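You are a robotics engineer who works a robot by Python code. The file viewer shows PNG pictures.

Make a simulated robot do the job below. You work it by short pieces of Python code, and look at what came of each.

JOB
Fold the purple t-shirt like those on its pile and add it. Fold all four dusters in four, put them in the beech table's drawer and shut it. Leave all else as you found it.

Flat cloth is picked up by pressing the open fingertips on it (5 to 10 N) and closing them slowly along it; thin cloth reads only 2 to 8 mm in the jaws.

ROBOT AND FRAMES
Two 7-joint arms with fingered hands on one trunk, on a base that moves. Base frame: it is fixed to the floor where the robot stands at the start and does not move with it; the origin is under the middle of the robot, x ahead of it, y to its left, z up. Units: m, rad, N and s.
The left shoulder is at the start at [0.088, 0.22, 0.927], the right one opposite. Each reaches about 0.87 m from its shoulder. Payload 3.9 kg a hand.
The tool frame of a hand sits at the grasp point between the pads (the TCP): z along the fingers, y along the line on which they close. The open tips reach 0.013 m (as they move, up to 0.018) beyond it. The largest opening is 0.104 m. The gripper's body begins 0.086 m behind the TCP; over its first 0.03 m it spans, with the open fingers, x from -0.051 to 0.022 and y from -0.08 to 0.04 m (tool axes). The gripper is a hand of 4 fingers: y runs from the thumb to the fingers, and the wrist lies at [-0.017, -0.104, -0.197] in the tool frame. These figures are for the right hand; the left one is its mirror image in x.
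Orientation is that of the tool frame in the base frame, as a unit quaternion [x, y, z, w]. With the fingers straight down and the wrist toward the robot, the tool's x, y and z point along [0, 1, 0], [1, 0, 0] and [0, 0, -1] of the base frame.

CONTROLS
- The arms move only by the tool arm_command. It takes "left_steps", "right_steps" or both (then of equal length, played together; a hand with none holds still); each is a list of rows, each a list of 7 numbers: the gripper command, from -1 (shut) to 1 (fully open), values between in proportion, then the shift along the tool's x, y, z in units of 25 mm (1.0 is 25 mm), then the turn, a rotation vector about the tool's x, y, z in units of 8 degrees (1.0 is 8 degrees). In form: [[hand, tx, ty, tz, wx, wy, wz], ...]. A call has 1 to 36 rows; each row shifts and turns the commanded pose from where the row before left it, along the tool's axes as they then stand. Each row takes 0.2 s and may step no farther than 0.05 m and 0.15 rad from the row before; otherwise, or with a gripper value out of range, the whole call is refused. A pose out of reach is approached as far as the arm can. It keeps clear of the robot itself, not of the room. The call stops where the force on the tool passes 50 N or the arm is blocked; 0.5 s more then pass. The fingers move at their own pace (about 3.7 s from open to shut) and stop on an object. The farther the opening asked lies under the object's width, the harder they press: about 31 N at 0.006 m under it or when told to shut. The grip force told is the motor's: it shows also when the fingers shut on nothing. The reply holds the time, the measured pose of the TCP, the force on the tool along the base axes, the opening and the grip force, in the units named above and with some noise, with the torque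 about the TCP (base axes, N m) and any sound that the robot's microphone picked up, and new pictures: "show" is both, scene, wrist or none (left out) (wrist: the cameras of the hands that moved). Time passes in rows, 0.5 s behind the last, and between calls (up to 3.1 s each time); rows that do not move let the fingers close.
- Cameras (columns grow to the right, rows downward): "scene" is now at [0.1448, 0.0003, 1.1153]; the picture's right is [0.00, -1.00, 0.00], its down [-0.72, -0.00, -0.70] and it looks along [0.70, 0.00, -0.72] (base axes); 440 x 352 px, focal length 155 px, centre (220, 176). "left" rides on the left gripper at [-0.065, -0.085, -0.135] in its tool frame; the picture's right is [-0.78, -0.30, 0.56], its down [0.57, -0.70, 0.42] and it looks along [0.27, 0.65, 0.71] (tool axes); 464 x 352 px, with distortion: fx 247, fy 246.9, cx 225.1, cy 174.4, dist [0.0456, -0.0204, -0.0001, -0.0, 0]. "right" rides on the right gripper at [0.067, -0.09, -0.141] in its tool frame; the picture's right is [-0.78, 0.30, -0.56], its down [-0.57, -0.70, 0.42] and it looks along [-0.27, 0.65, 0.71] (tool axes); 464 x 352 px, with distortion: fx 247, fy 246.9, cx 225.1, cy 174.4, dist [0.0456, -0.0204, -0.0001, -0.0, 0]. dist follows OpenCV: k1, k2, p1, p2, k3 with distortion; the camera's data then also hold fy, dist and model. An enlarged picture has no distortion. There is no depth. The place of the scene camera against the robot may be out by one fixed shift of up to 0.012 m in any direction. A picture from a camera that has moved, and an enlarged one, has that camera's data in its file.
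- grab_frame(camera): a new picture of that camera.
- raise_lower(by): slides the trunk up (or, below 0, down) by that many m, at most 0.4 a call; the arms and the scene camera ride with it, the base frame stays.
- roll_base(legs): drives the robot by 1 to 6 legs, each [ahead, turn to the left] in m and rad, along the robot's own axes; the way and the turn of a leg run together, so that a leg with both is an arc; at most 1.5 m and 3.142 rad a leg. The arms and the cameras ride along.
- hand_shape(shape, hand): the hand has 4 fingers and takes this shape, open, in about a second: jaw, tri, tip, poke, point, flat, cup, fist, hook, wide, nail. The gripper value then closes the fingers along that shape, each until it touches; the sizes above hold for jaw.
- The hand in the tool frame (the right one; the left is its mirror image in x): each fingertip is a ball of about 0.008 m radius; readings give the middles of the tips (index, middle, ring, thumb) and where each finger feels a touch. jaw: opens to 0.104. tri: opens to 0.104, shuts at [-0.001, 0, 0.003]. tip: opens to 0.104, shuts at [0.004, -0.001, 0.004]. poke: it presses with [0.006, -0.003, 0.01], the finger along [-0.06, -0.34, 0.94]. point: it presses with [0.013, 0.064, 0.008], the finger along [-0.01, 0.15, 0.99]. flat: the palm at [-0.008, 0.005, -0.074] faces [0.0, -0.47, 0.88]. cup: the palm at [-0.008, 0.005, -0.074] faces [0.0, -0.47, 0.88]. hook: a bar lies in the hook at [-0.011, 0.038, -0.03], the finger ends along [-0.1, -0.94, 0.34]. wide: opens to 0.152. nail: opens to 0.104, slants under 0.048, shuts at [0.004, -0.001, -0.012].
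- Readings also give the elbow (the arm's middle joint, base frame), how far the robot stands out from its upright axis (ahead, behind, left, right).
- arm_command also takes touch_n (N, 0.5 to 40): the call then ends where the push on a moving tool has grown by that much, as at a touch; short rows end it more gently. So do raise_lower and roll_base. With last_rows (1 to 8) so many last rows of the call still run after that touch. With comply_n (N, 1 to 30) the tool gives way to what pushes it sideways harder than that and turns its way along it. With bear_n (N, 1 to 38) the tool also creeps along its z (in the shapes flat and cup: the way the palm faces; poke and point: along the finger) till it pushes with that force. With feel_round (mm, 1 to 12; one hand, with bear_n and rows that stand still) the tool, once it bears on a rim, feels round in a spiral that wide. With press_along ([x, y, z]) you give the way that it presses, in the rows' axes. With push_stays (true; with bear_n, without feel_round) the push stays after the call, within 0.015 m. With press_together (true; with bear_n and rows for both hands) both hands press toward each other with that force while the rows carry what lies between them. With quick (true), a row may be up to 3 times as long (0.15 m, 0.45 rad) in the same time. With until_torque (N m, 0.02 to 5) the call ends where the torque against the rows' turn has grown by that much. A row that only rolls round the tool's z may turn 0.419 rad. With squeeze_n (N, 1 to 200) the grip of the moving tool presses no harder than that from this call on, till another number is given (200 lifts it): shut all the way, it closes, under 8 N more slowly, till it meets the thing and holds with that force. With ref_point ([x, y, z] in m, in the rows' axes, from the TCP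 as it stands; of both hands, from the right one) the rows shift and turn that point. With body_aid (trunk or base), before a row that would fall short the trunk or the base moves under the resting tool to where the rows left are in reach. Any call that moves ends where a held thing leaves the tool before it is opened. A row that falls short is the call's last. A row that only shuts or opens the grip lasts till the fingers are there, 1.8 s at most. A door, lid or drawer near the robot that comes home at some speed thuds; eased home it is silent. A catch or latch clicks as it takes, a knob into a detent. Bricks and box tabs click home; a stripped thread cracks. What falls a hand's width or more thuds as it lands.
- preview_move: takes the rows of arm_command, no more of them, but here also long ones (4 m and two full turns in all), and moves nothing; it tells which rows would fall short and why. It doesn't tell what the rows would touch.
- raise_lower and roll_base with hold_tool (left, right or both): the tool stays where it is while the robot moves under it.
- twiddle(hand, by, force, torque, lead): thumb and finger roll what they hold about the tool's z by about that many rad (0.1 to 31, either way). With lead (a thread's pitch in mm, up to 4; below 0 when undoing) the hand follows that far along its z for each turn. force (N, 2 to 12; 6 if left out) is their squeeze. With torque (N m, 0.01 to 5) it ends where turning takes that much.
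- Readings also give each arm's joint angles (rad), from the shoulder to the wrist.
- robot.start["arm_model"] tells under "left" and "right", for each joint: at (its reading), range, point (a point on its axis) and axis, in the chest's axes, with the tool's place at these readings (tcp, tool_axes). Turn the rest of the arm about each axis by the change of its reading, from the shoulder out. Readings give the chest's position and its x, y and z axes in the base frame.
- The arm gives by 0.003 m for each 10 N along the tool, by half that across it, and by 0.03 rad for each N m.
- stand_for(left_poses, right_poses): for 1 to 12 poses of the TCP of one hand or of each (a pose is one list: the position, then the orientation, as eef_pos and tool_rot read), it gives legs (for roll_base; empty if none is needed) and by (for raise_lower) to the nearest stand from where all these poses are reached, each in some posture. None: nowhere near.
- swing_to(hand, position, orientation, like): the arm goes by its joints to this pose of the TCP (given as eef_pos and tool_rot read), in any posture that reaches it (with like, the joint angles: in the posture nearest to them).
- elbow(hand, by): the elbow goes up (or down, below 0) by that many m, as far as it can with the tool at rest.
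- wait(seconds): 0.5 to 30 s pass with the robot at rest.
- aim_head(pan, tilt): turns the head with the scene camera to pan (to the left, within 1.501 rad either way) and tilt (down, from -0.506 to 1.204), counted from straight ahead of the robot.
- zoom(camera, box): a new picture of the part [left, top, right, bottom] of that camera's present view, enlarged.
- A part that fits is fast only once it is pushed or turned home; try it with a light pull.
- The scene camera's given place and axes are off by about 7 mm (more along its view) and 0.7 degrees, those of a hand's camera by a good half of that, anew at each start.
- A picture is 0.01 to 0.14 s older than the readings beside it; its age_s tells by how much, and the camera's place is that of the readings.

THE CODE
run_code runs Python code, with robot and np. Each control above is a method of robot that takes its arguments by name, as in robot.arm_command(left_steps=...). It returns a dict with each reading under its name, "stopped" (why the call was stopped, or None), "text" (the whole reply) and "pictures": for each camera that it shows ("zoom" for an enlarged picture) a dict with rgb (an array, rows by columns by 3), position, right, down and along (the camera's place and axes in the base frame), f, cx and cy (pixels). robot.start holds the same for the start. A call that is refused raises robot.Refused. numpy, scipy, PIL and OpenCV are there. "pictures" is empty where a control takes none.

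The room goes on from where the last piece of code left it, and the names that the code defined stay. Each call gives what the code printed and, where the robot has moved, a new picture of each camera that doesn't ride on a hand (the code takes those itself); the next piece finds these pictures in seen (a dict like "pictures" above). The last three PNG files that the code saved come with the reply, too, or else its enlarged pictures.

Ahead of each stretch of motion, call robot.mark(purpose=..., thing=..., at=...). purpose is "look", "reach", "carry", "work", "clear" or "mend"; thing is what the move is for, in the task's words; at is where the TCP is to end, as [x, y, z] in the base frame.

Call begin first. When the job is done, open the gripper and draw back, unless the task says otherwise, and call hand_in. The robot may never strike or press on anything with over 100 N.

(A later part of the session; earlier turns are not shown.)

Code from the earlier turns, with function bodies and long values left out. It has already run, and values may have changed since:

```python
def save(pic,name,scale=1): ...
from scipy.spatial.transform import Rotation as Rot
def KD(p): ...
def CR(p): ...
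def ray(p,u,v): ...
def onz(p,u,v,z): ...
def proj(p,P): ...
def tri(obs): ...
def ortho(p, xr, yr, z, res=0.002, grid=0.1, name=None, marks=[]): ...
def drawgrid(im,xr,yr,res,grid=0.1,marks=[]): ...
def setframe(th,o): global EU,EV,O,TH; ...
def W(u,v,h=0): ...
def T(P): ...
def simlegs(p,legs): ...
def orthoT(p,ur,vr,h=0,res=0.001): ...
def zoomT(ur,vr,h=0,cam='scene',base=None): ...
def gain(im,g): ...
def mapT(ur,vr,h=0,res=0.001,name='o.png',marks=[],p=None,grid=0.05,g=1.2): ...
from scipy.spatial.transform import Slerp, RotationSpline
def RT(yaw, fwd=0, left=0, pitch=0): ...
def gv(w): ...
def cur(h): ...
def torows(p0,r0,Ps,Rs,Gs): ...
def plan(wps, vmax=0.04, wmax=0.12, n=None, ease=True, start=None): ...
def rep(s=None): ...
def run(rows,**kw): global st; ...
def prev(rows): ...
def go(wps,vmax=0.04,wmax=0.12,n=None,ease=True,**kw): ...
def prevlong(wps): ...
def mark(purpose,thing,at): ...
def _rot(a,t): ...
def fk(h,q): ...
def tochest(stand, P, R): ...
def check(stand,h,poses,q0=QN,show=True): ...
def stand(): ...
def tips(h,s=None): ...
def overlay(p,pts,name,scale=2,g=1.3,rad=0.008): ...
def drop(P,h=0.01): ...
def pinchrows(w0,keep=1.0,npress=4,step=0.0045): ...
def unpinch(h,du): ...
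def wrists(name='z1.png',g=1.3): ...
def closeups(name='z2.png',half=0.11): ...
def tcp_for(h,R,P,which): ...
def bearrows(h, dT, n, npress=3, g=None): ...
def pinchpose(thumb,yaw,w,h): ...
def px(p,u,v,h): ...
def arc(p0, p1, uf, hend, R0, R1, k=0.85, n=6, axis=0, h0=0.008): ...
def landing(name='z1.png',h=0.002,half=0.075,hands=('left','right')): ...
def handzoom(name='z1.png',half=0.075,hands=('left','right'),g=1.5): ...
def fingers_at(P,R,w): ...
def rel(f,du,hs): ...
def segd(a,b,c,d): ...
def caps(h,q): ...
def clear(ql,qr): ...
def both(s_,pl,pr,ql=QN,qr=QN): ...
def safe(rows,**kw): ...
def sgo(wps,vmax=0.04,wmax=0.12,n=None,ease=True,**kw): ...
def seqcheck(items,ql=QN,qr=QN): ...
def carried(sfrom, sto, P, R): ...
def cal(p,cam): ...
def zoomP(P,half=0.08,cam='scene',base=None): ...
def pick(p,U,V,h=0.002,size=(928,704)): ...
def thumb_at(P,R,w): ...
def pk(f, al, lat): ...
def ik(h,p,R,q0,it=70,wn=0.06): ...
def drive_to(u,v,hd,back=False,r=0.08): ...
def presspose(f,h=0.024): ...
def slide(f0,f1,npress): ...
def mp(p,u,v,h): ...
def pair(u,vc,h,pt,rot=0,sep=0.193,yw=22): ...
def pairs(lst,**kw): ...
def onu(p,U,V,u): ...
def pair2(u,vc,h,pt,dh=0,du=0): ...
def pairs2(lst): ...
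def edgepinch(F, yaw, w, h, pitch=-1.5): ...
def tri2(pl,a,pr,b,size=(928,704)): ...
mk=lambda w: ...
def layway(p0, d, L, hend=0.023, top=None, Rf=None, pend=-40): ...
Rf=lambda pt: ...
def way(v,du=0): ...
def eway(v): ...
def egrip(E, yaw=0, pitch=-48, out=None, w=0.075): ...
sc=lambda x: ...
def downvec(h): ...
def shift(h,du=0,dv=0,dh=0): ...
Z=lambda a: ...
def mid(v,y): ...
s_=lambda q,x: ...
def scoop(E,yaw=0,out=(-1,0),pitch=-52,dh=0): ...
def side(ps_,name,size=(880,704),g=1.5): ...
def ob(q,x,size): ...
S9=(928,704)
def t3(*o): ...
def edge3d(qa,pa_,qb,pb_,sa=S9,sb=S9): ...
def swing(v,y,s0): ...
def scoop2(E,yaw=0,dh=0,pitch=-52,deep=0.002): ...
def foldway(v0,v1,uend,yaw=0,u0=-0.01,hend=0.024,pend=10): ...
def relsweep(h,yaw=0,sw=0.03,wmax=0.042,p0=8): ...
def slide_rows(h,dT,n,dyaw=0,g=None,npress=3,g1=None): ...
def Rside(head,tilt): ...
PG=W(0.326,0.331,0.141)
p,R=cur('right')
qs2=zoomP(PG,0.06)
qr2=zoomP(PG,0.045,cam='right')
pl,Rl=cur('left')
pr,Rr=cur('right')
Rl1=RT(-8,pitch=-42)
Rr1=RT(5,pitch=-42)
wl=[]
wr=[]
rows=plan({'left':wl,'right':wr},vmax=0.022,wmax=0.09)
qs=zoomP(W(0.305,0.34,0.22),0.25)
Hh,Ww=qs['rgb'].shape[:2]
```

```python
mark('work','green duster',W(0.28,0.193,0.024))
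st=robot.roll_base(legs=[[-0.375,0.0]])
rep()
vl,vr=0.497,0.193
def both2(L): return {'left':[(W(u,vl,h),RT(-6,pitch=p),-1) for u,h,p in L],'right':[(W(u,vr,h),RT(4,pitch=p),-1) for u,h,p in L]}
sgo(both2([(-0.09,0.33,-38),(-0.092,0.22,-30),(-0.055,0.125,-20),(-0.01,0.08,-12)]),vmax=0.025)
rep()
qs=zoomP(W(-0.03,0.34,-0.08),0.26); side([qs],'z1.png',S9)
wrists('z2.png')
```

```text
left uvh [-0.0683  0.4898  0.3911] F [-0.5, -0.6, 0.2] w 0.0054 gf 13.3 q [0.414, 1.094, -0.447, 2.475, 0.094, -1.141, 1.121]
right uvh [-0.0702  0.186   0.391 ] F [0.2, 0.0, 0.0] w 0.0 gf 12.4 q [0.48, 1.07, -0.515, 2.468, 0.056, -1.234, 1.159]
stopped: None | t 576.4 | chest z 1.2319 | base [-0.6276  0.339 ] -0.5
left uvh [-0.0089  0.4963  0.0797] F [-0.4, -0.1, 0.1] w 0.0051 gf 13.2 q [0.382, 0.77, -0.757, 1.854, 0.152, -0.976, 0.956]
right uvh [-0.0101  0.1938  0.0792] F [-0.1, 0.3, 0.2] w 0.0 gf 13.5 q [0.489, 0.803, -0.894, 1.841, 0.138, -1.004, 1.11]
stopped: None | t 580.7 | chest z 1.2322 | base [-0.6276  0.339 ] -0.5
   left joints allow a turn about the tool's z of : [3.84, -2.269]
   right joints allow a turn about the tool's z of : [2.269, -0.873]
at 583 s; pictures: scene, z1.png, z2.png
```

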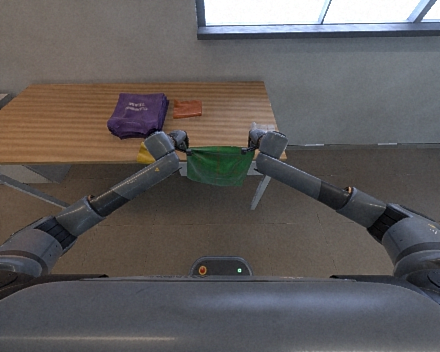

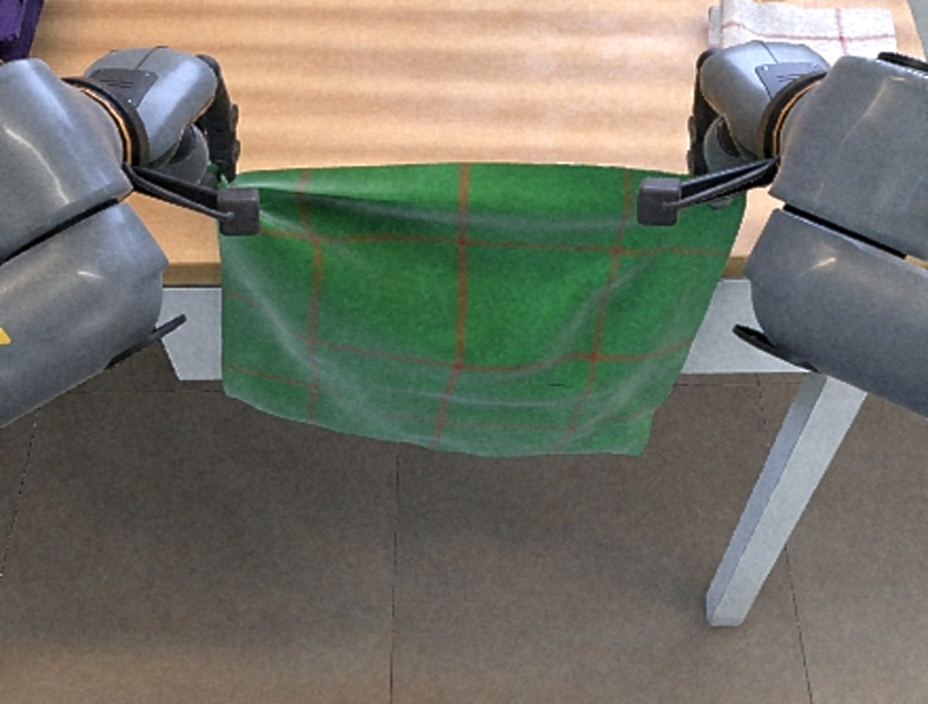

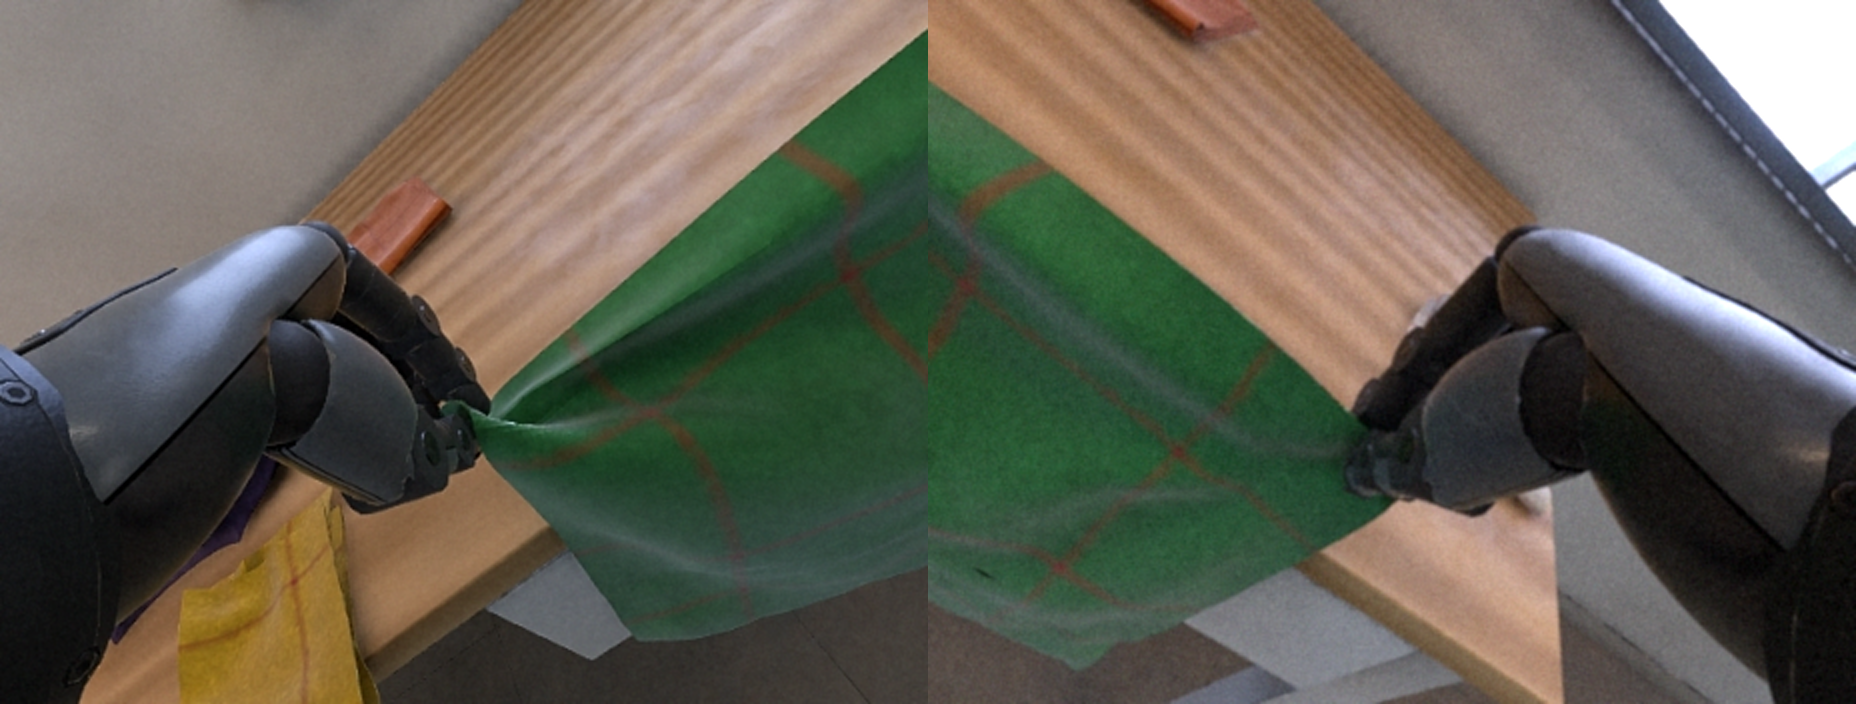

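```python
vl,vr=0.504,0.200
sgo(both2([(0.03,0.058,-6),(0.075,0.048,-2)]),vmax=0.02)
st=robot.roll_base(legs=[[0.165,0.0]])
rep()
mapT((-0.15,0.55),(-0.05,0.8),0.0,0.001,'m.png')
wrists('z2.png')
```

```text
left uvh [0.2401 0.505  0.0485] F [-0.5, -0.2, 0.7] w 0.0051 gf 13.1 q [0.689, 0.623, -0.827, 1.379, 0.473, -0.946, 0.75]
right uvh [0.2416 0.1998 0.0489] F [-0.3, 0.4, 0.4] w 0.0 gf 12.8 q [0.768, 0.6, -0.942, 1.351, 0.466, -0.942, 0.876]
stopped: None | t 591.4 | chest z 1.2325 | base [-0.4588  0.3357] -0.2
at 593 s; pictures: scene, m.png, z2.png
```

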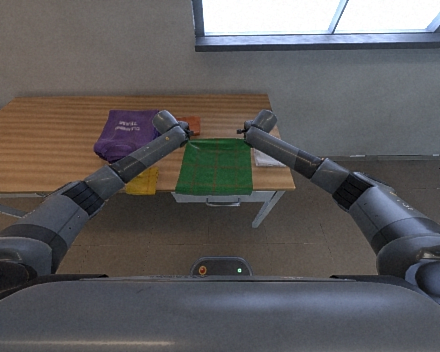

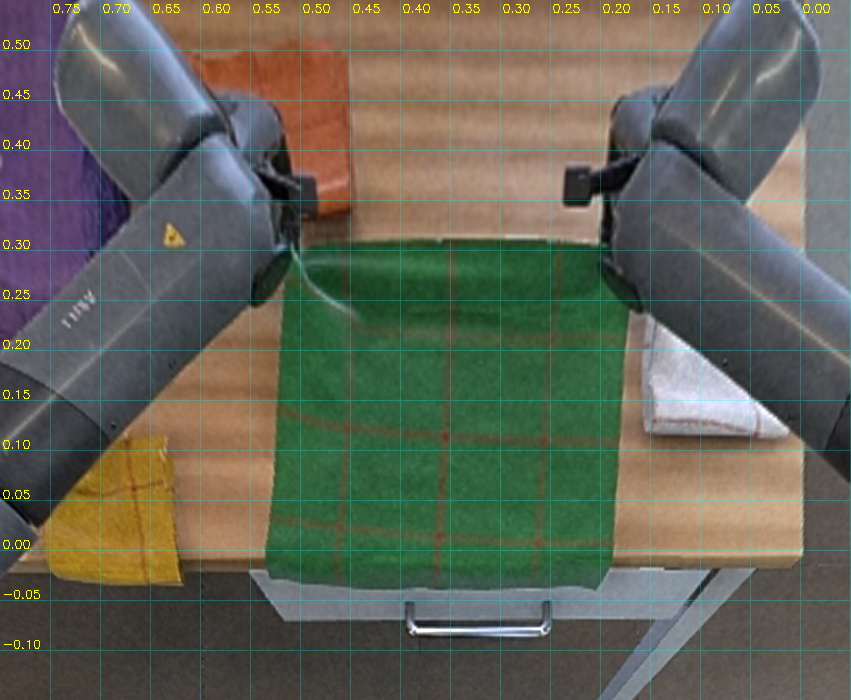

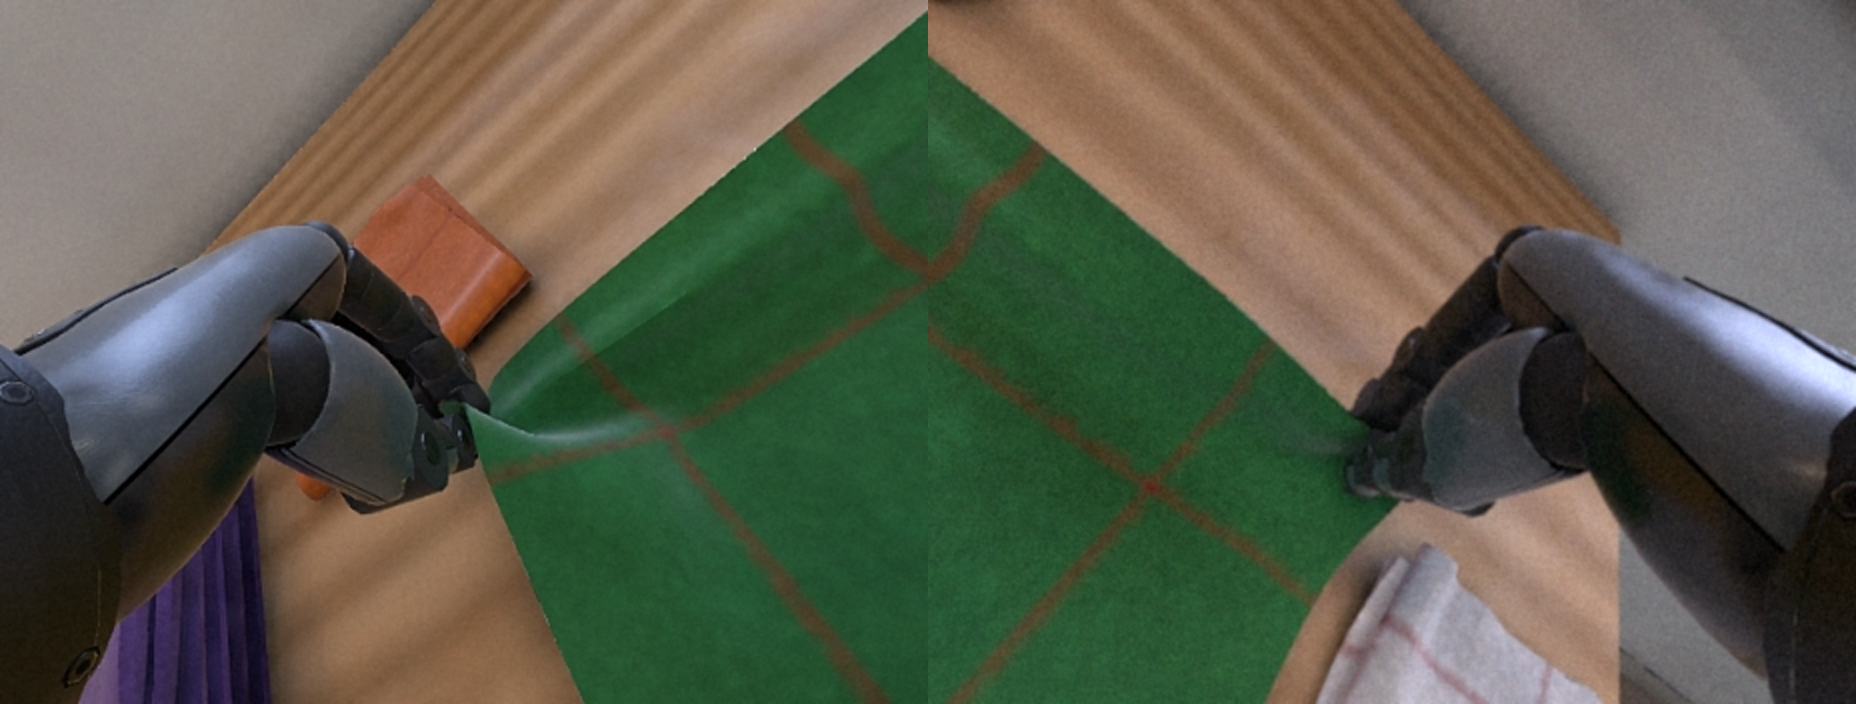

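```python
sgo({'left':[(W(0.245,0.509,0.040),RT(-6,pitch=2),-1),(W(0.254,0.512,0.026),RT(-6,pitch=6),-1)],
     'right':[(W(0.266,0.205,0.040),RT(4,pitch=2),-1),(W(0.280,0.209,0.026),RT(4,pitch=6),-1)]},vmax=0.008)
rep()
mapT((-0.15,0.55),(-0.05,0.8),0.0,0.001,'m.png')
qs=zoomP(W(-0.01,0.36,0),0.2); side([qs],'z1.png',S9)
handzoom('z2.png',0.06,g=1.8)
```

```text
left uvh [0.255  0.5117 0.0253] F [-0.7, 0.2, 0.4] w 0.0051 gf 13.5 q [0.806, 0.541, -0.848, 1.138, 0.661, -0.969, 0.599]
right uvh [0.2805 0.2095 0.0252] F [-0.3, 0.4, 0.4] w 0.0 gf 13.1 q [0.972, 0.387, -0.974, 0.883, 0.717, -0.911, 0.654]
stopped: None | t 594.9 | chest z 1.2324 | base [-0.4589  0.3357] -0.2
   left joints allow a turn about the tool's z of : [0.873, -1.222]
   right joints allow a turn about the tool's z of : [0.698, -0.524]
at 600 s; pictures: scene, m.png, z1.png, z2.png
```

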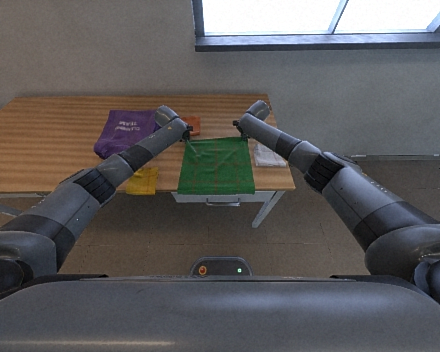

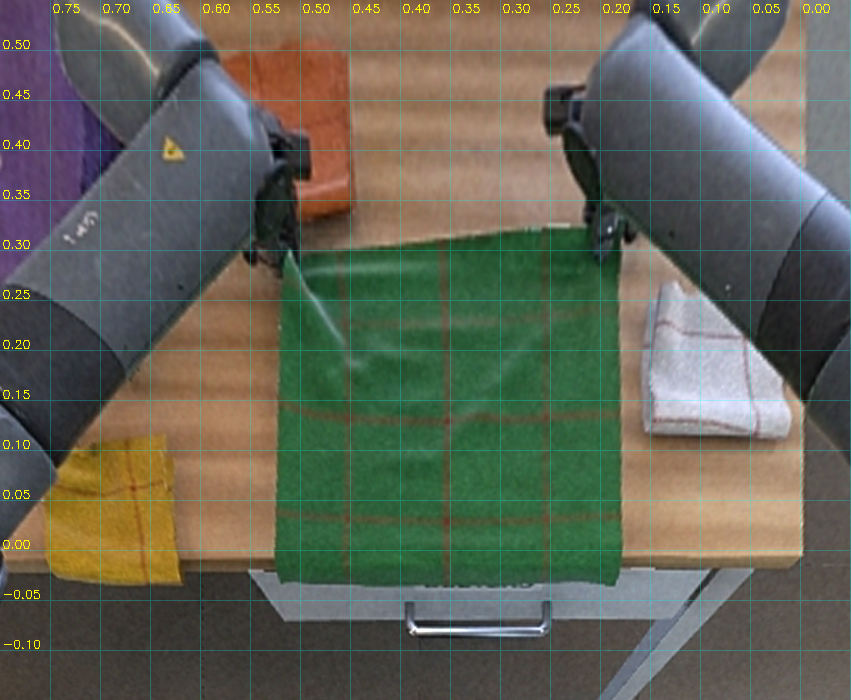

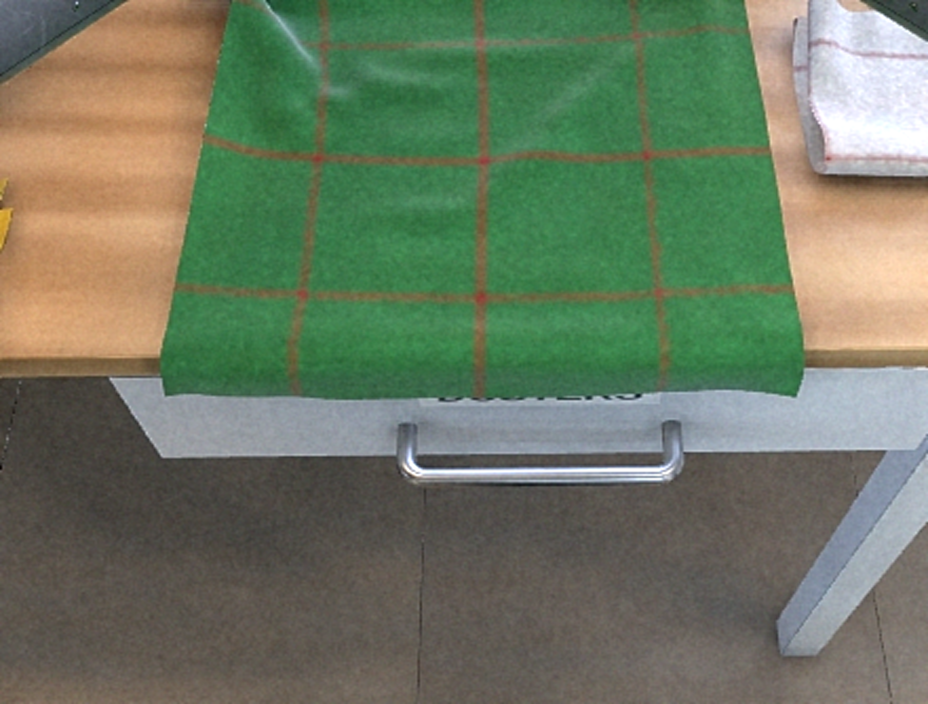

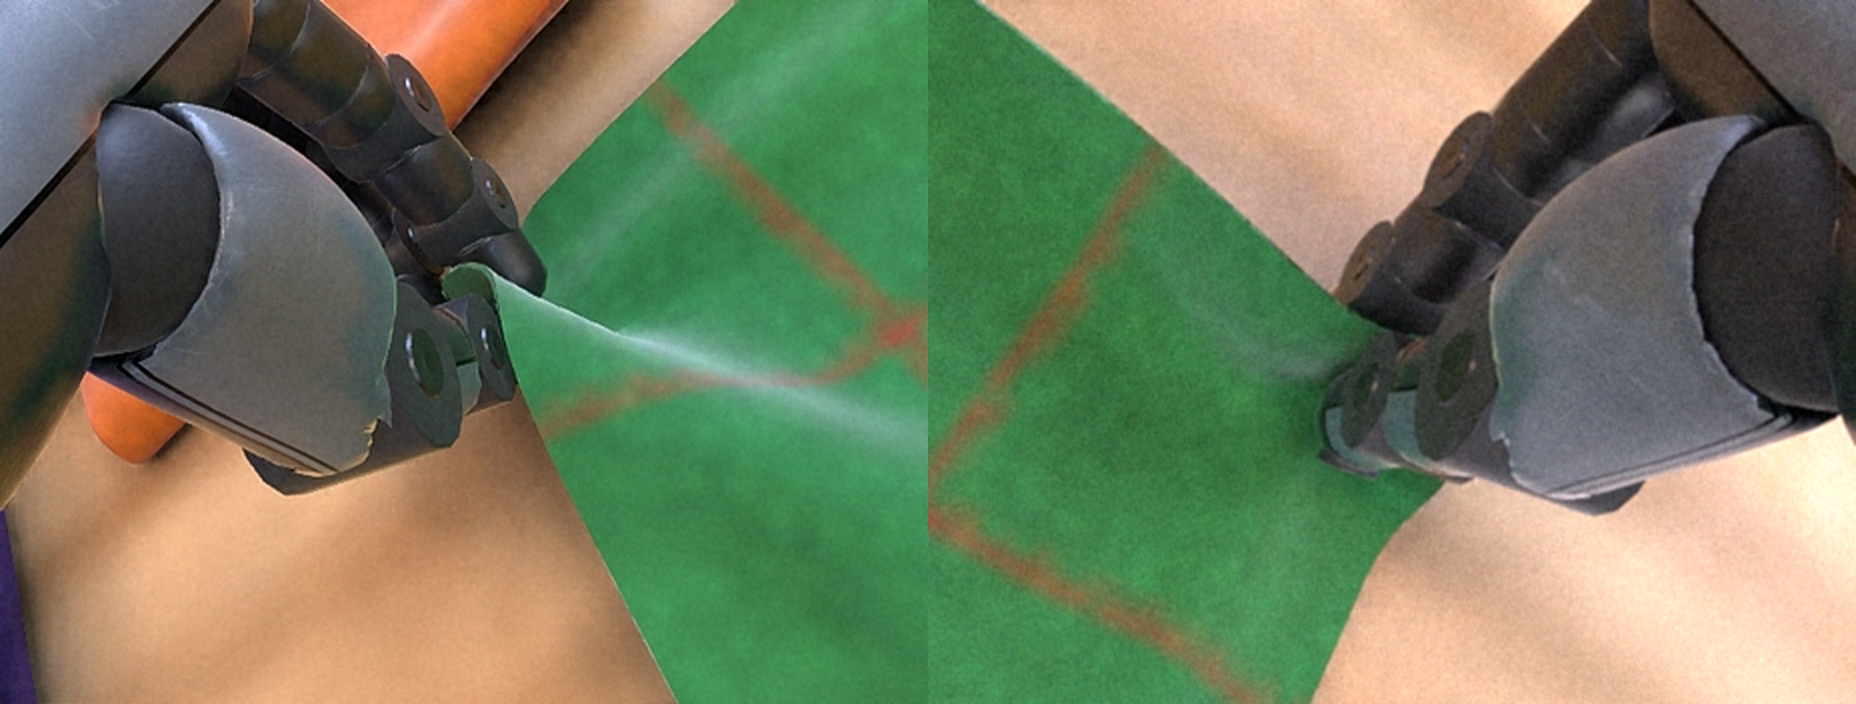

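```python
wr=relsweep('right',yaw=4,sw=0.022,wmax=0.04,p0=5)
wl=[(W(0.256,0.513,0.025),RT(-6,pitch=5),gv(0.014)),(W(0.261,0.518,0.026),RT(-6,pitch=0),gv(0.028)),(W(0.264,0.522,0.036),RT(-6,pitch=-6),gv(0.038)),(W(0.25,0.52,0.08),RT(-6,pitch=-10),gv(0.046))]
mark('clear','green duster',wr[-1][0])
sgo({'left':wl,'right':wr},vmax=0.012)
rep()
mapT((-0.15,0.55),(-0.05,0.8),0.0,0.001,'m.png')
wrists('z2.png')
```

```text
left uvh [0.2493 0.5203 0.0795] F [-0.1, 0.3, 0.3] w 0.0448 gf 0.1 q [0.625, 0.675, -0.766, 1.475, 0.368, -0.881, 0.787]
right uvh [0.3114 0.2094 0.0794] F [-0.1, 0.0, 0.2] w 0.0458 gf 0.0 q [0.906, 0.49, -0.965, 1.086, 0.419, -0.785, 0.88]
stopped: None | t 603.4 | chest z 1.2324 | base [-0.4589  0.3357] -0.2
   left joints allow a turn about the tool's z of : [1.571, -1.92]
   right joints allow a turn about the tool's z of : [1.047, -0.524]
at 603 s; pictures: scene, m.png, z2.png
```

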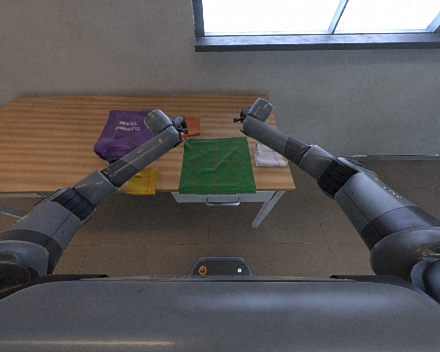

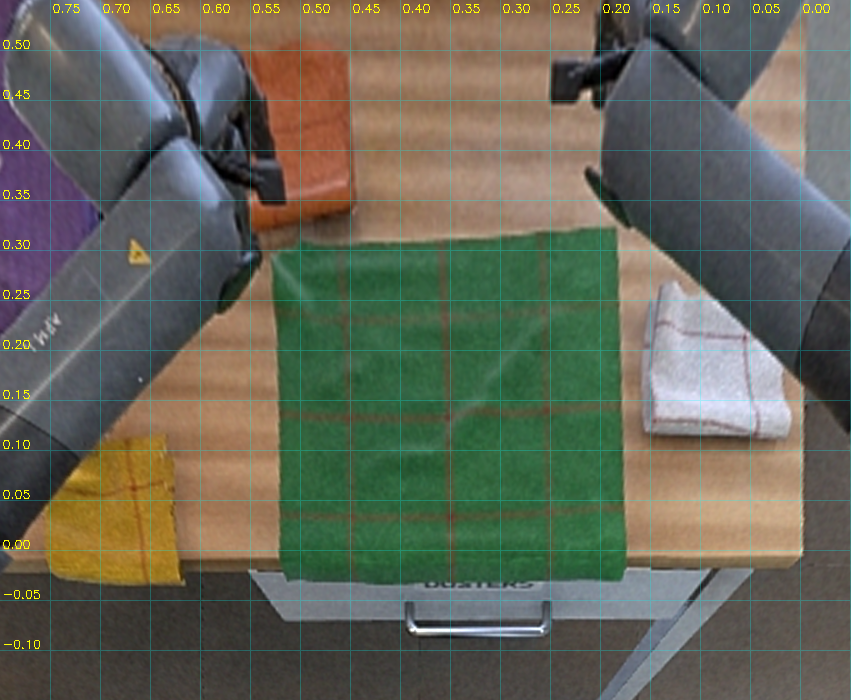

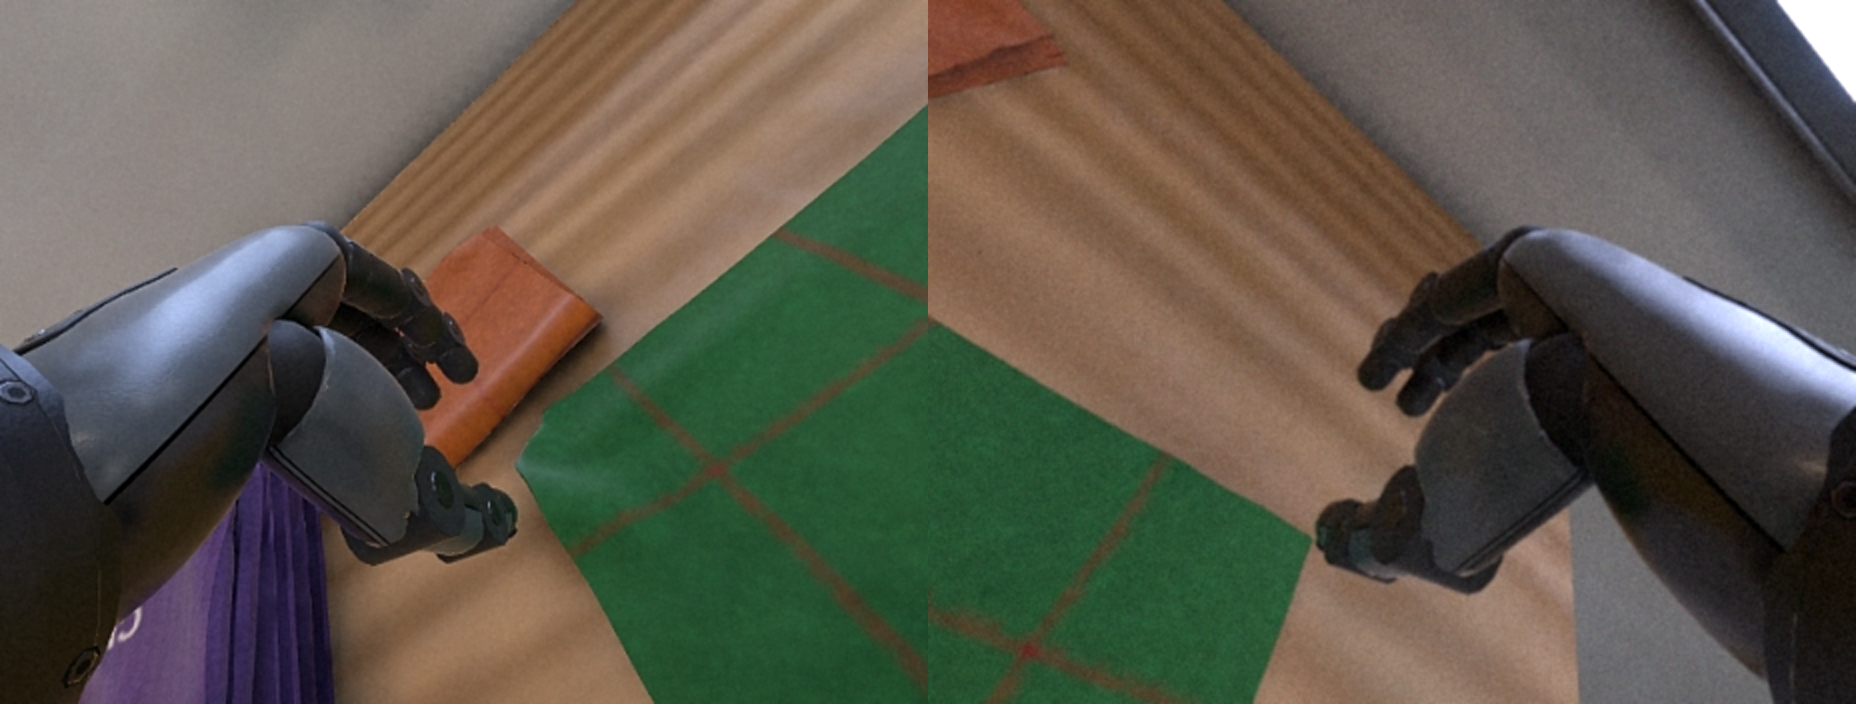

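```python
q1=zoomP(W(0.285,0.51,0.01),0.04,cam='left'); q2=zoomP(W(0.285,0.51,0.01),0.06)
side([q1,q2],'z1.png',S9,g=1.8)
q3=zoomP(W(-0.02,0.5,0),0.07); q4=zoomP(W(-0.02,0.2,0),0.07)
side([q3,q4],'z2.png',S9,g=1.6)
```

```text
at 603 s; pictures: z1.png, z2.png
```

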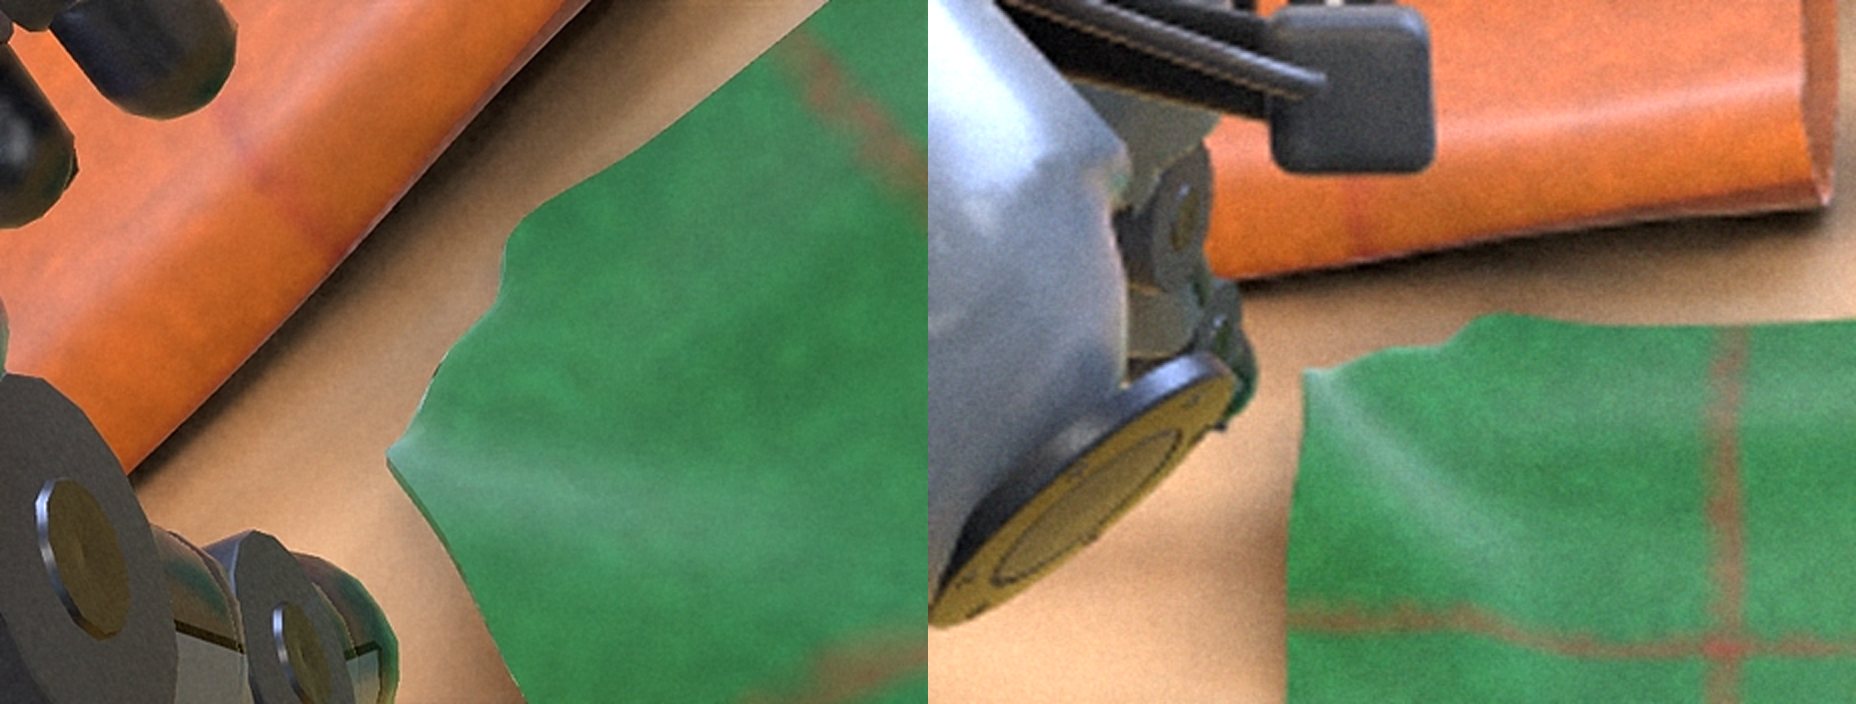

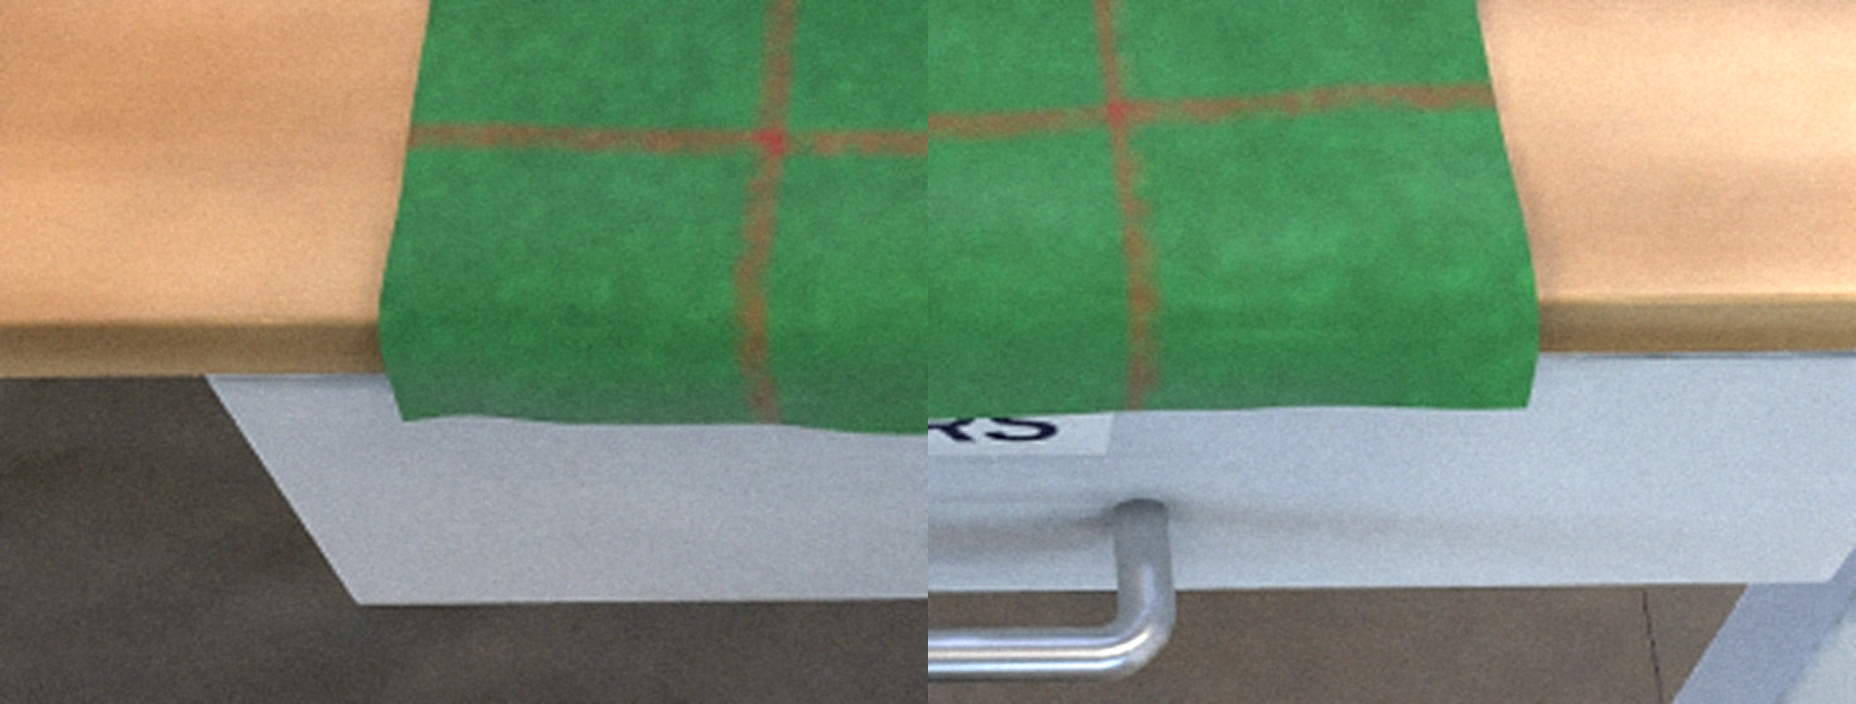

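```python
def onv(p,U,V,v,size=S9):
    Hh,Ww=p['rgb'].shape[:2]; o,d=ray(p,U*Ww/size[0],V*Hh/size[1]); to=T(o); td=np.array([d[:2]@EU,d[:2]@EV,d[2]]); return to+td*(v-to[1])/td[1]
a=pick(q3,410,133,0.003); b=pick(q3,382,300,0.003); print('left side',a,b,'edge',pick(q3,340,324,0))
for h_ in (-0.005,-0.012,-0.02,-0.028): print(h_,pick(q3,402,420,h_),pick(q4,598,407,h_))
a2=pick(q4,566,95,0.003); b2=pick(q4,608,280,0.003); print('right side',a2,b2,'edge',pick(q4,650,298,0))
pm=mapT((0.2,0.4),(0.1,0.6),0.003,0.0005,'m.png')
```

```text
left side [0.0337 0.5199 0.003 ] [-0.0055  0.5201  0.003 ] edge [-0.0093  0.5282  0.    ]
-0.005 [-0.0284  0.5149 -0.005 ] [-0.0279  0.1777 -0.005 ]
-0.012 [-0.025   0.5169 -0.012 ] [-0.0245  0.1759 -0.012 ]
-0.02 [-0.0211  0.5192 -0.02  ] [-0.0206  0.1738 -0.02  ]
-0.028 [-0.0171  0.5215 -0.028 ] [-0.0166  0.1717 -0.028 ]
right side [0.0406 0.1766 0.003 ] [-0.0034  0.1741  0.003 ] edge [-0.006   0.1658  0.    ]
at 603 s; pictures: m.png
```

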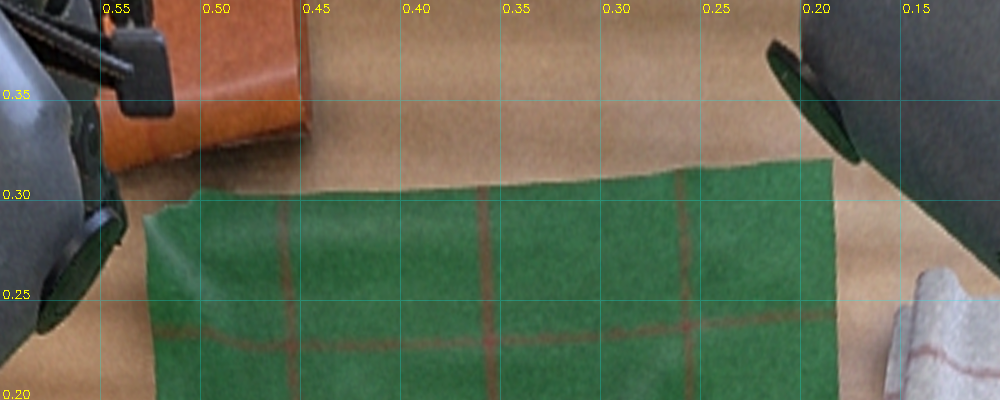

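```python
Rl=RT(-4,pitch=-1.5); Rr=RT(3,pitch=-1.5)
mark('work','green duster',W(0.265,0.222,0.014))
ok=sgo({'left':[(W(0.225,0.49,0.045),Rl,None),(W(0.215,0.478,0.019),Rl,None)],'right':[(W(0.275,0.218,0.045),Rr,None),(W(0.258,0.222,0.019),Rr,None)]},vmax=0.02)
if ok:
    safe({'left':bearrows('left',(0.009,0),3,npress=4),'right':bearrows('right',(0.006,0),3,npress=4)},bear_n=3)
rep()
q3=zoomP(W(-0.02,0.5,0),0.07); q4=zoomP(W(-0.02,0.2,0),0.07)
side([q3,q4],'z2.png',S9,g=1.6)
mapT((-0.15,0.55),(-0.05,0.8),0.0,0.001,'m.png')
```

```text
left uvh [0.2232 0.4777 0.0154] F [-1.1, 0.6, 2.1] w 0.0461 gf 0.0 q [0.648, 0.552, -0.855, 1.354, 0.368, -0.941, 0.838]
right uvh [0.2634 0.2226 0.015 ] F [-1.0, 0.3, 4.9] w 0.0467 gf 0.1 q [0.836, 0.447, -0.986, 1.091, 0.452, -0.86, 0.888]
stopped: None | t 607.2 | chest z 1.2319 | base [-0.4589  0.3357] -0.2
   left joints allow a turn about the tool's z of : [1.396, -1.571]
   right joints allow a turn about the tool's z of : [1.047, -0.873]
at 607 s; pictures: scene, z2.png, m.png
```

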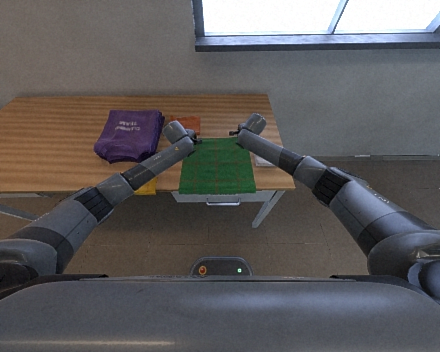

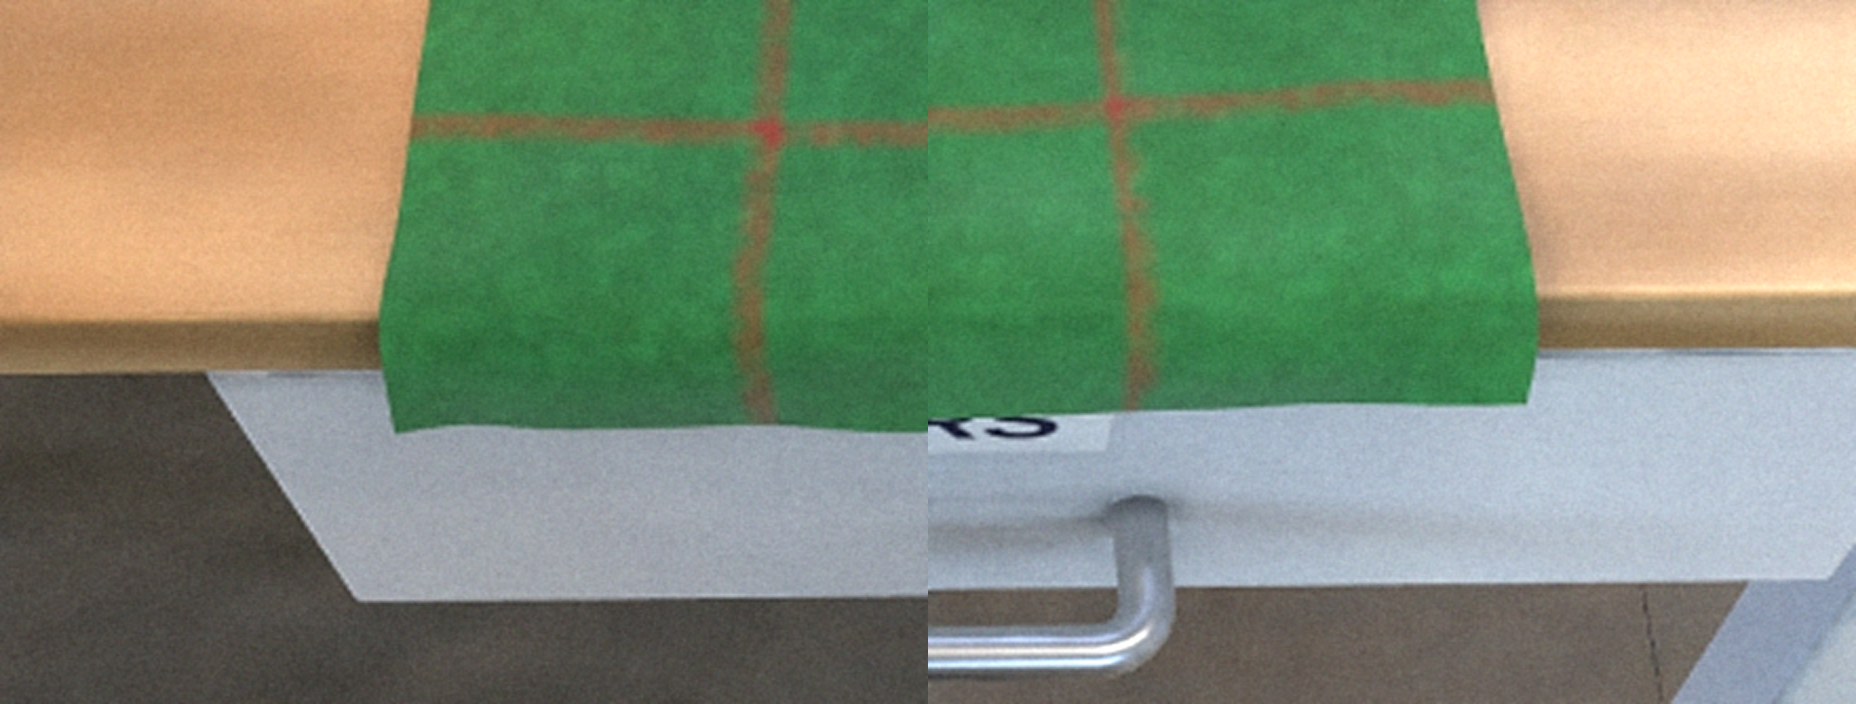

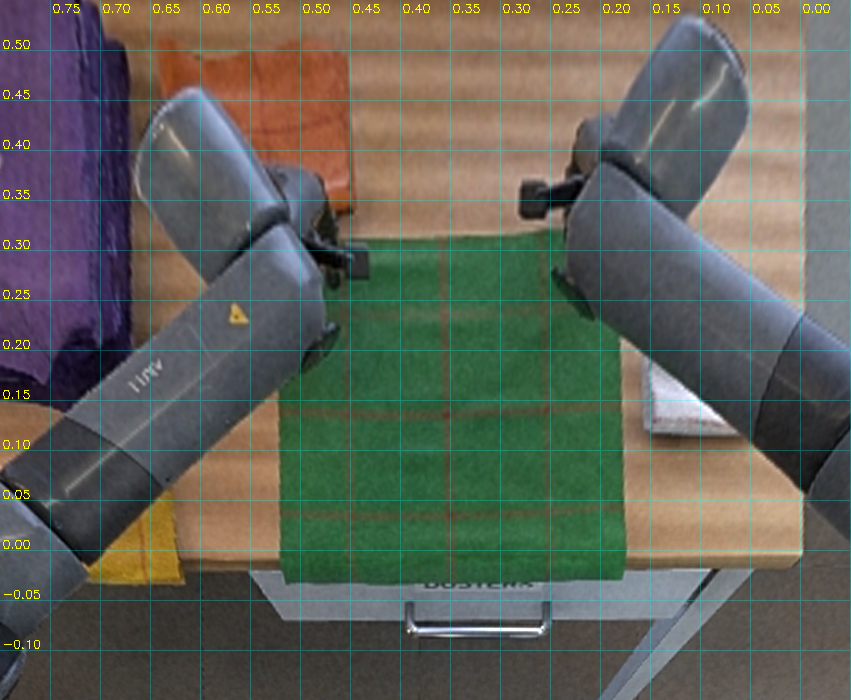

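```python
safe({'left':bearrows('left',(0.0065,0),2,npress=1),'right':bearrows('right',(0.0055,0),2,npress=1)},bear_n=3.5)
rep()
q3=zoomP(W(-0.02,0.5,0),0.07); q4=zoomP(W(-0.02,0.2,0),0.07)
side([q3,q4],'z2.png',S9,g=1.6)
```

```text
left uvh [0.2308 0.4772 0.0154] F [-1.4, 0.5, 3.4] w 0.0454 gf 0.1 q [0.667, 0.538, -0.857, 1.319, 0.379, -0.929, 0.827]
right uvh [0.2691 0.2219 0.015 ] F [-0.7, 0.0, 2.8] w 0.0454 gf 0.0 q [0.852, 0.433, -0.986, 1.056, 0.466, -0.85, 0.873]
stopped: None | t 608.2 | chest z 1.2318 | base [-0.4589  0.3357] -0.2
   left joints allow a turn about the tool's z of : [1.222, -1.396]
   right joints allow a turn about the tool's z of : [0.873, -0.873]
at 608 s; pictures: scene, z2.png
```

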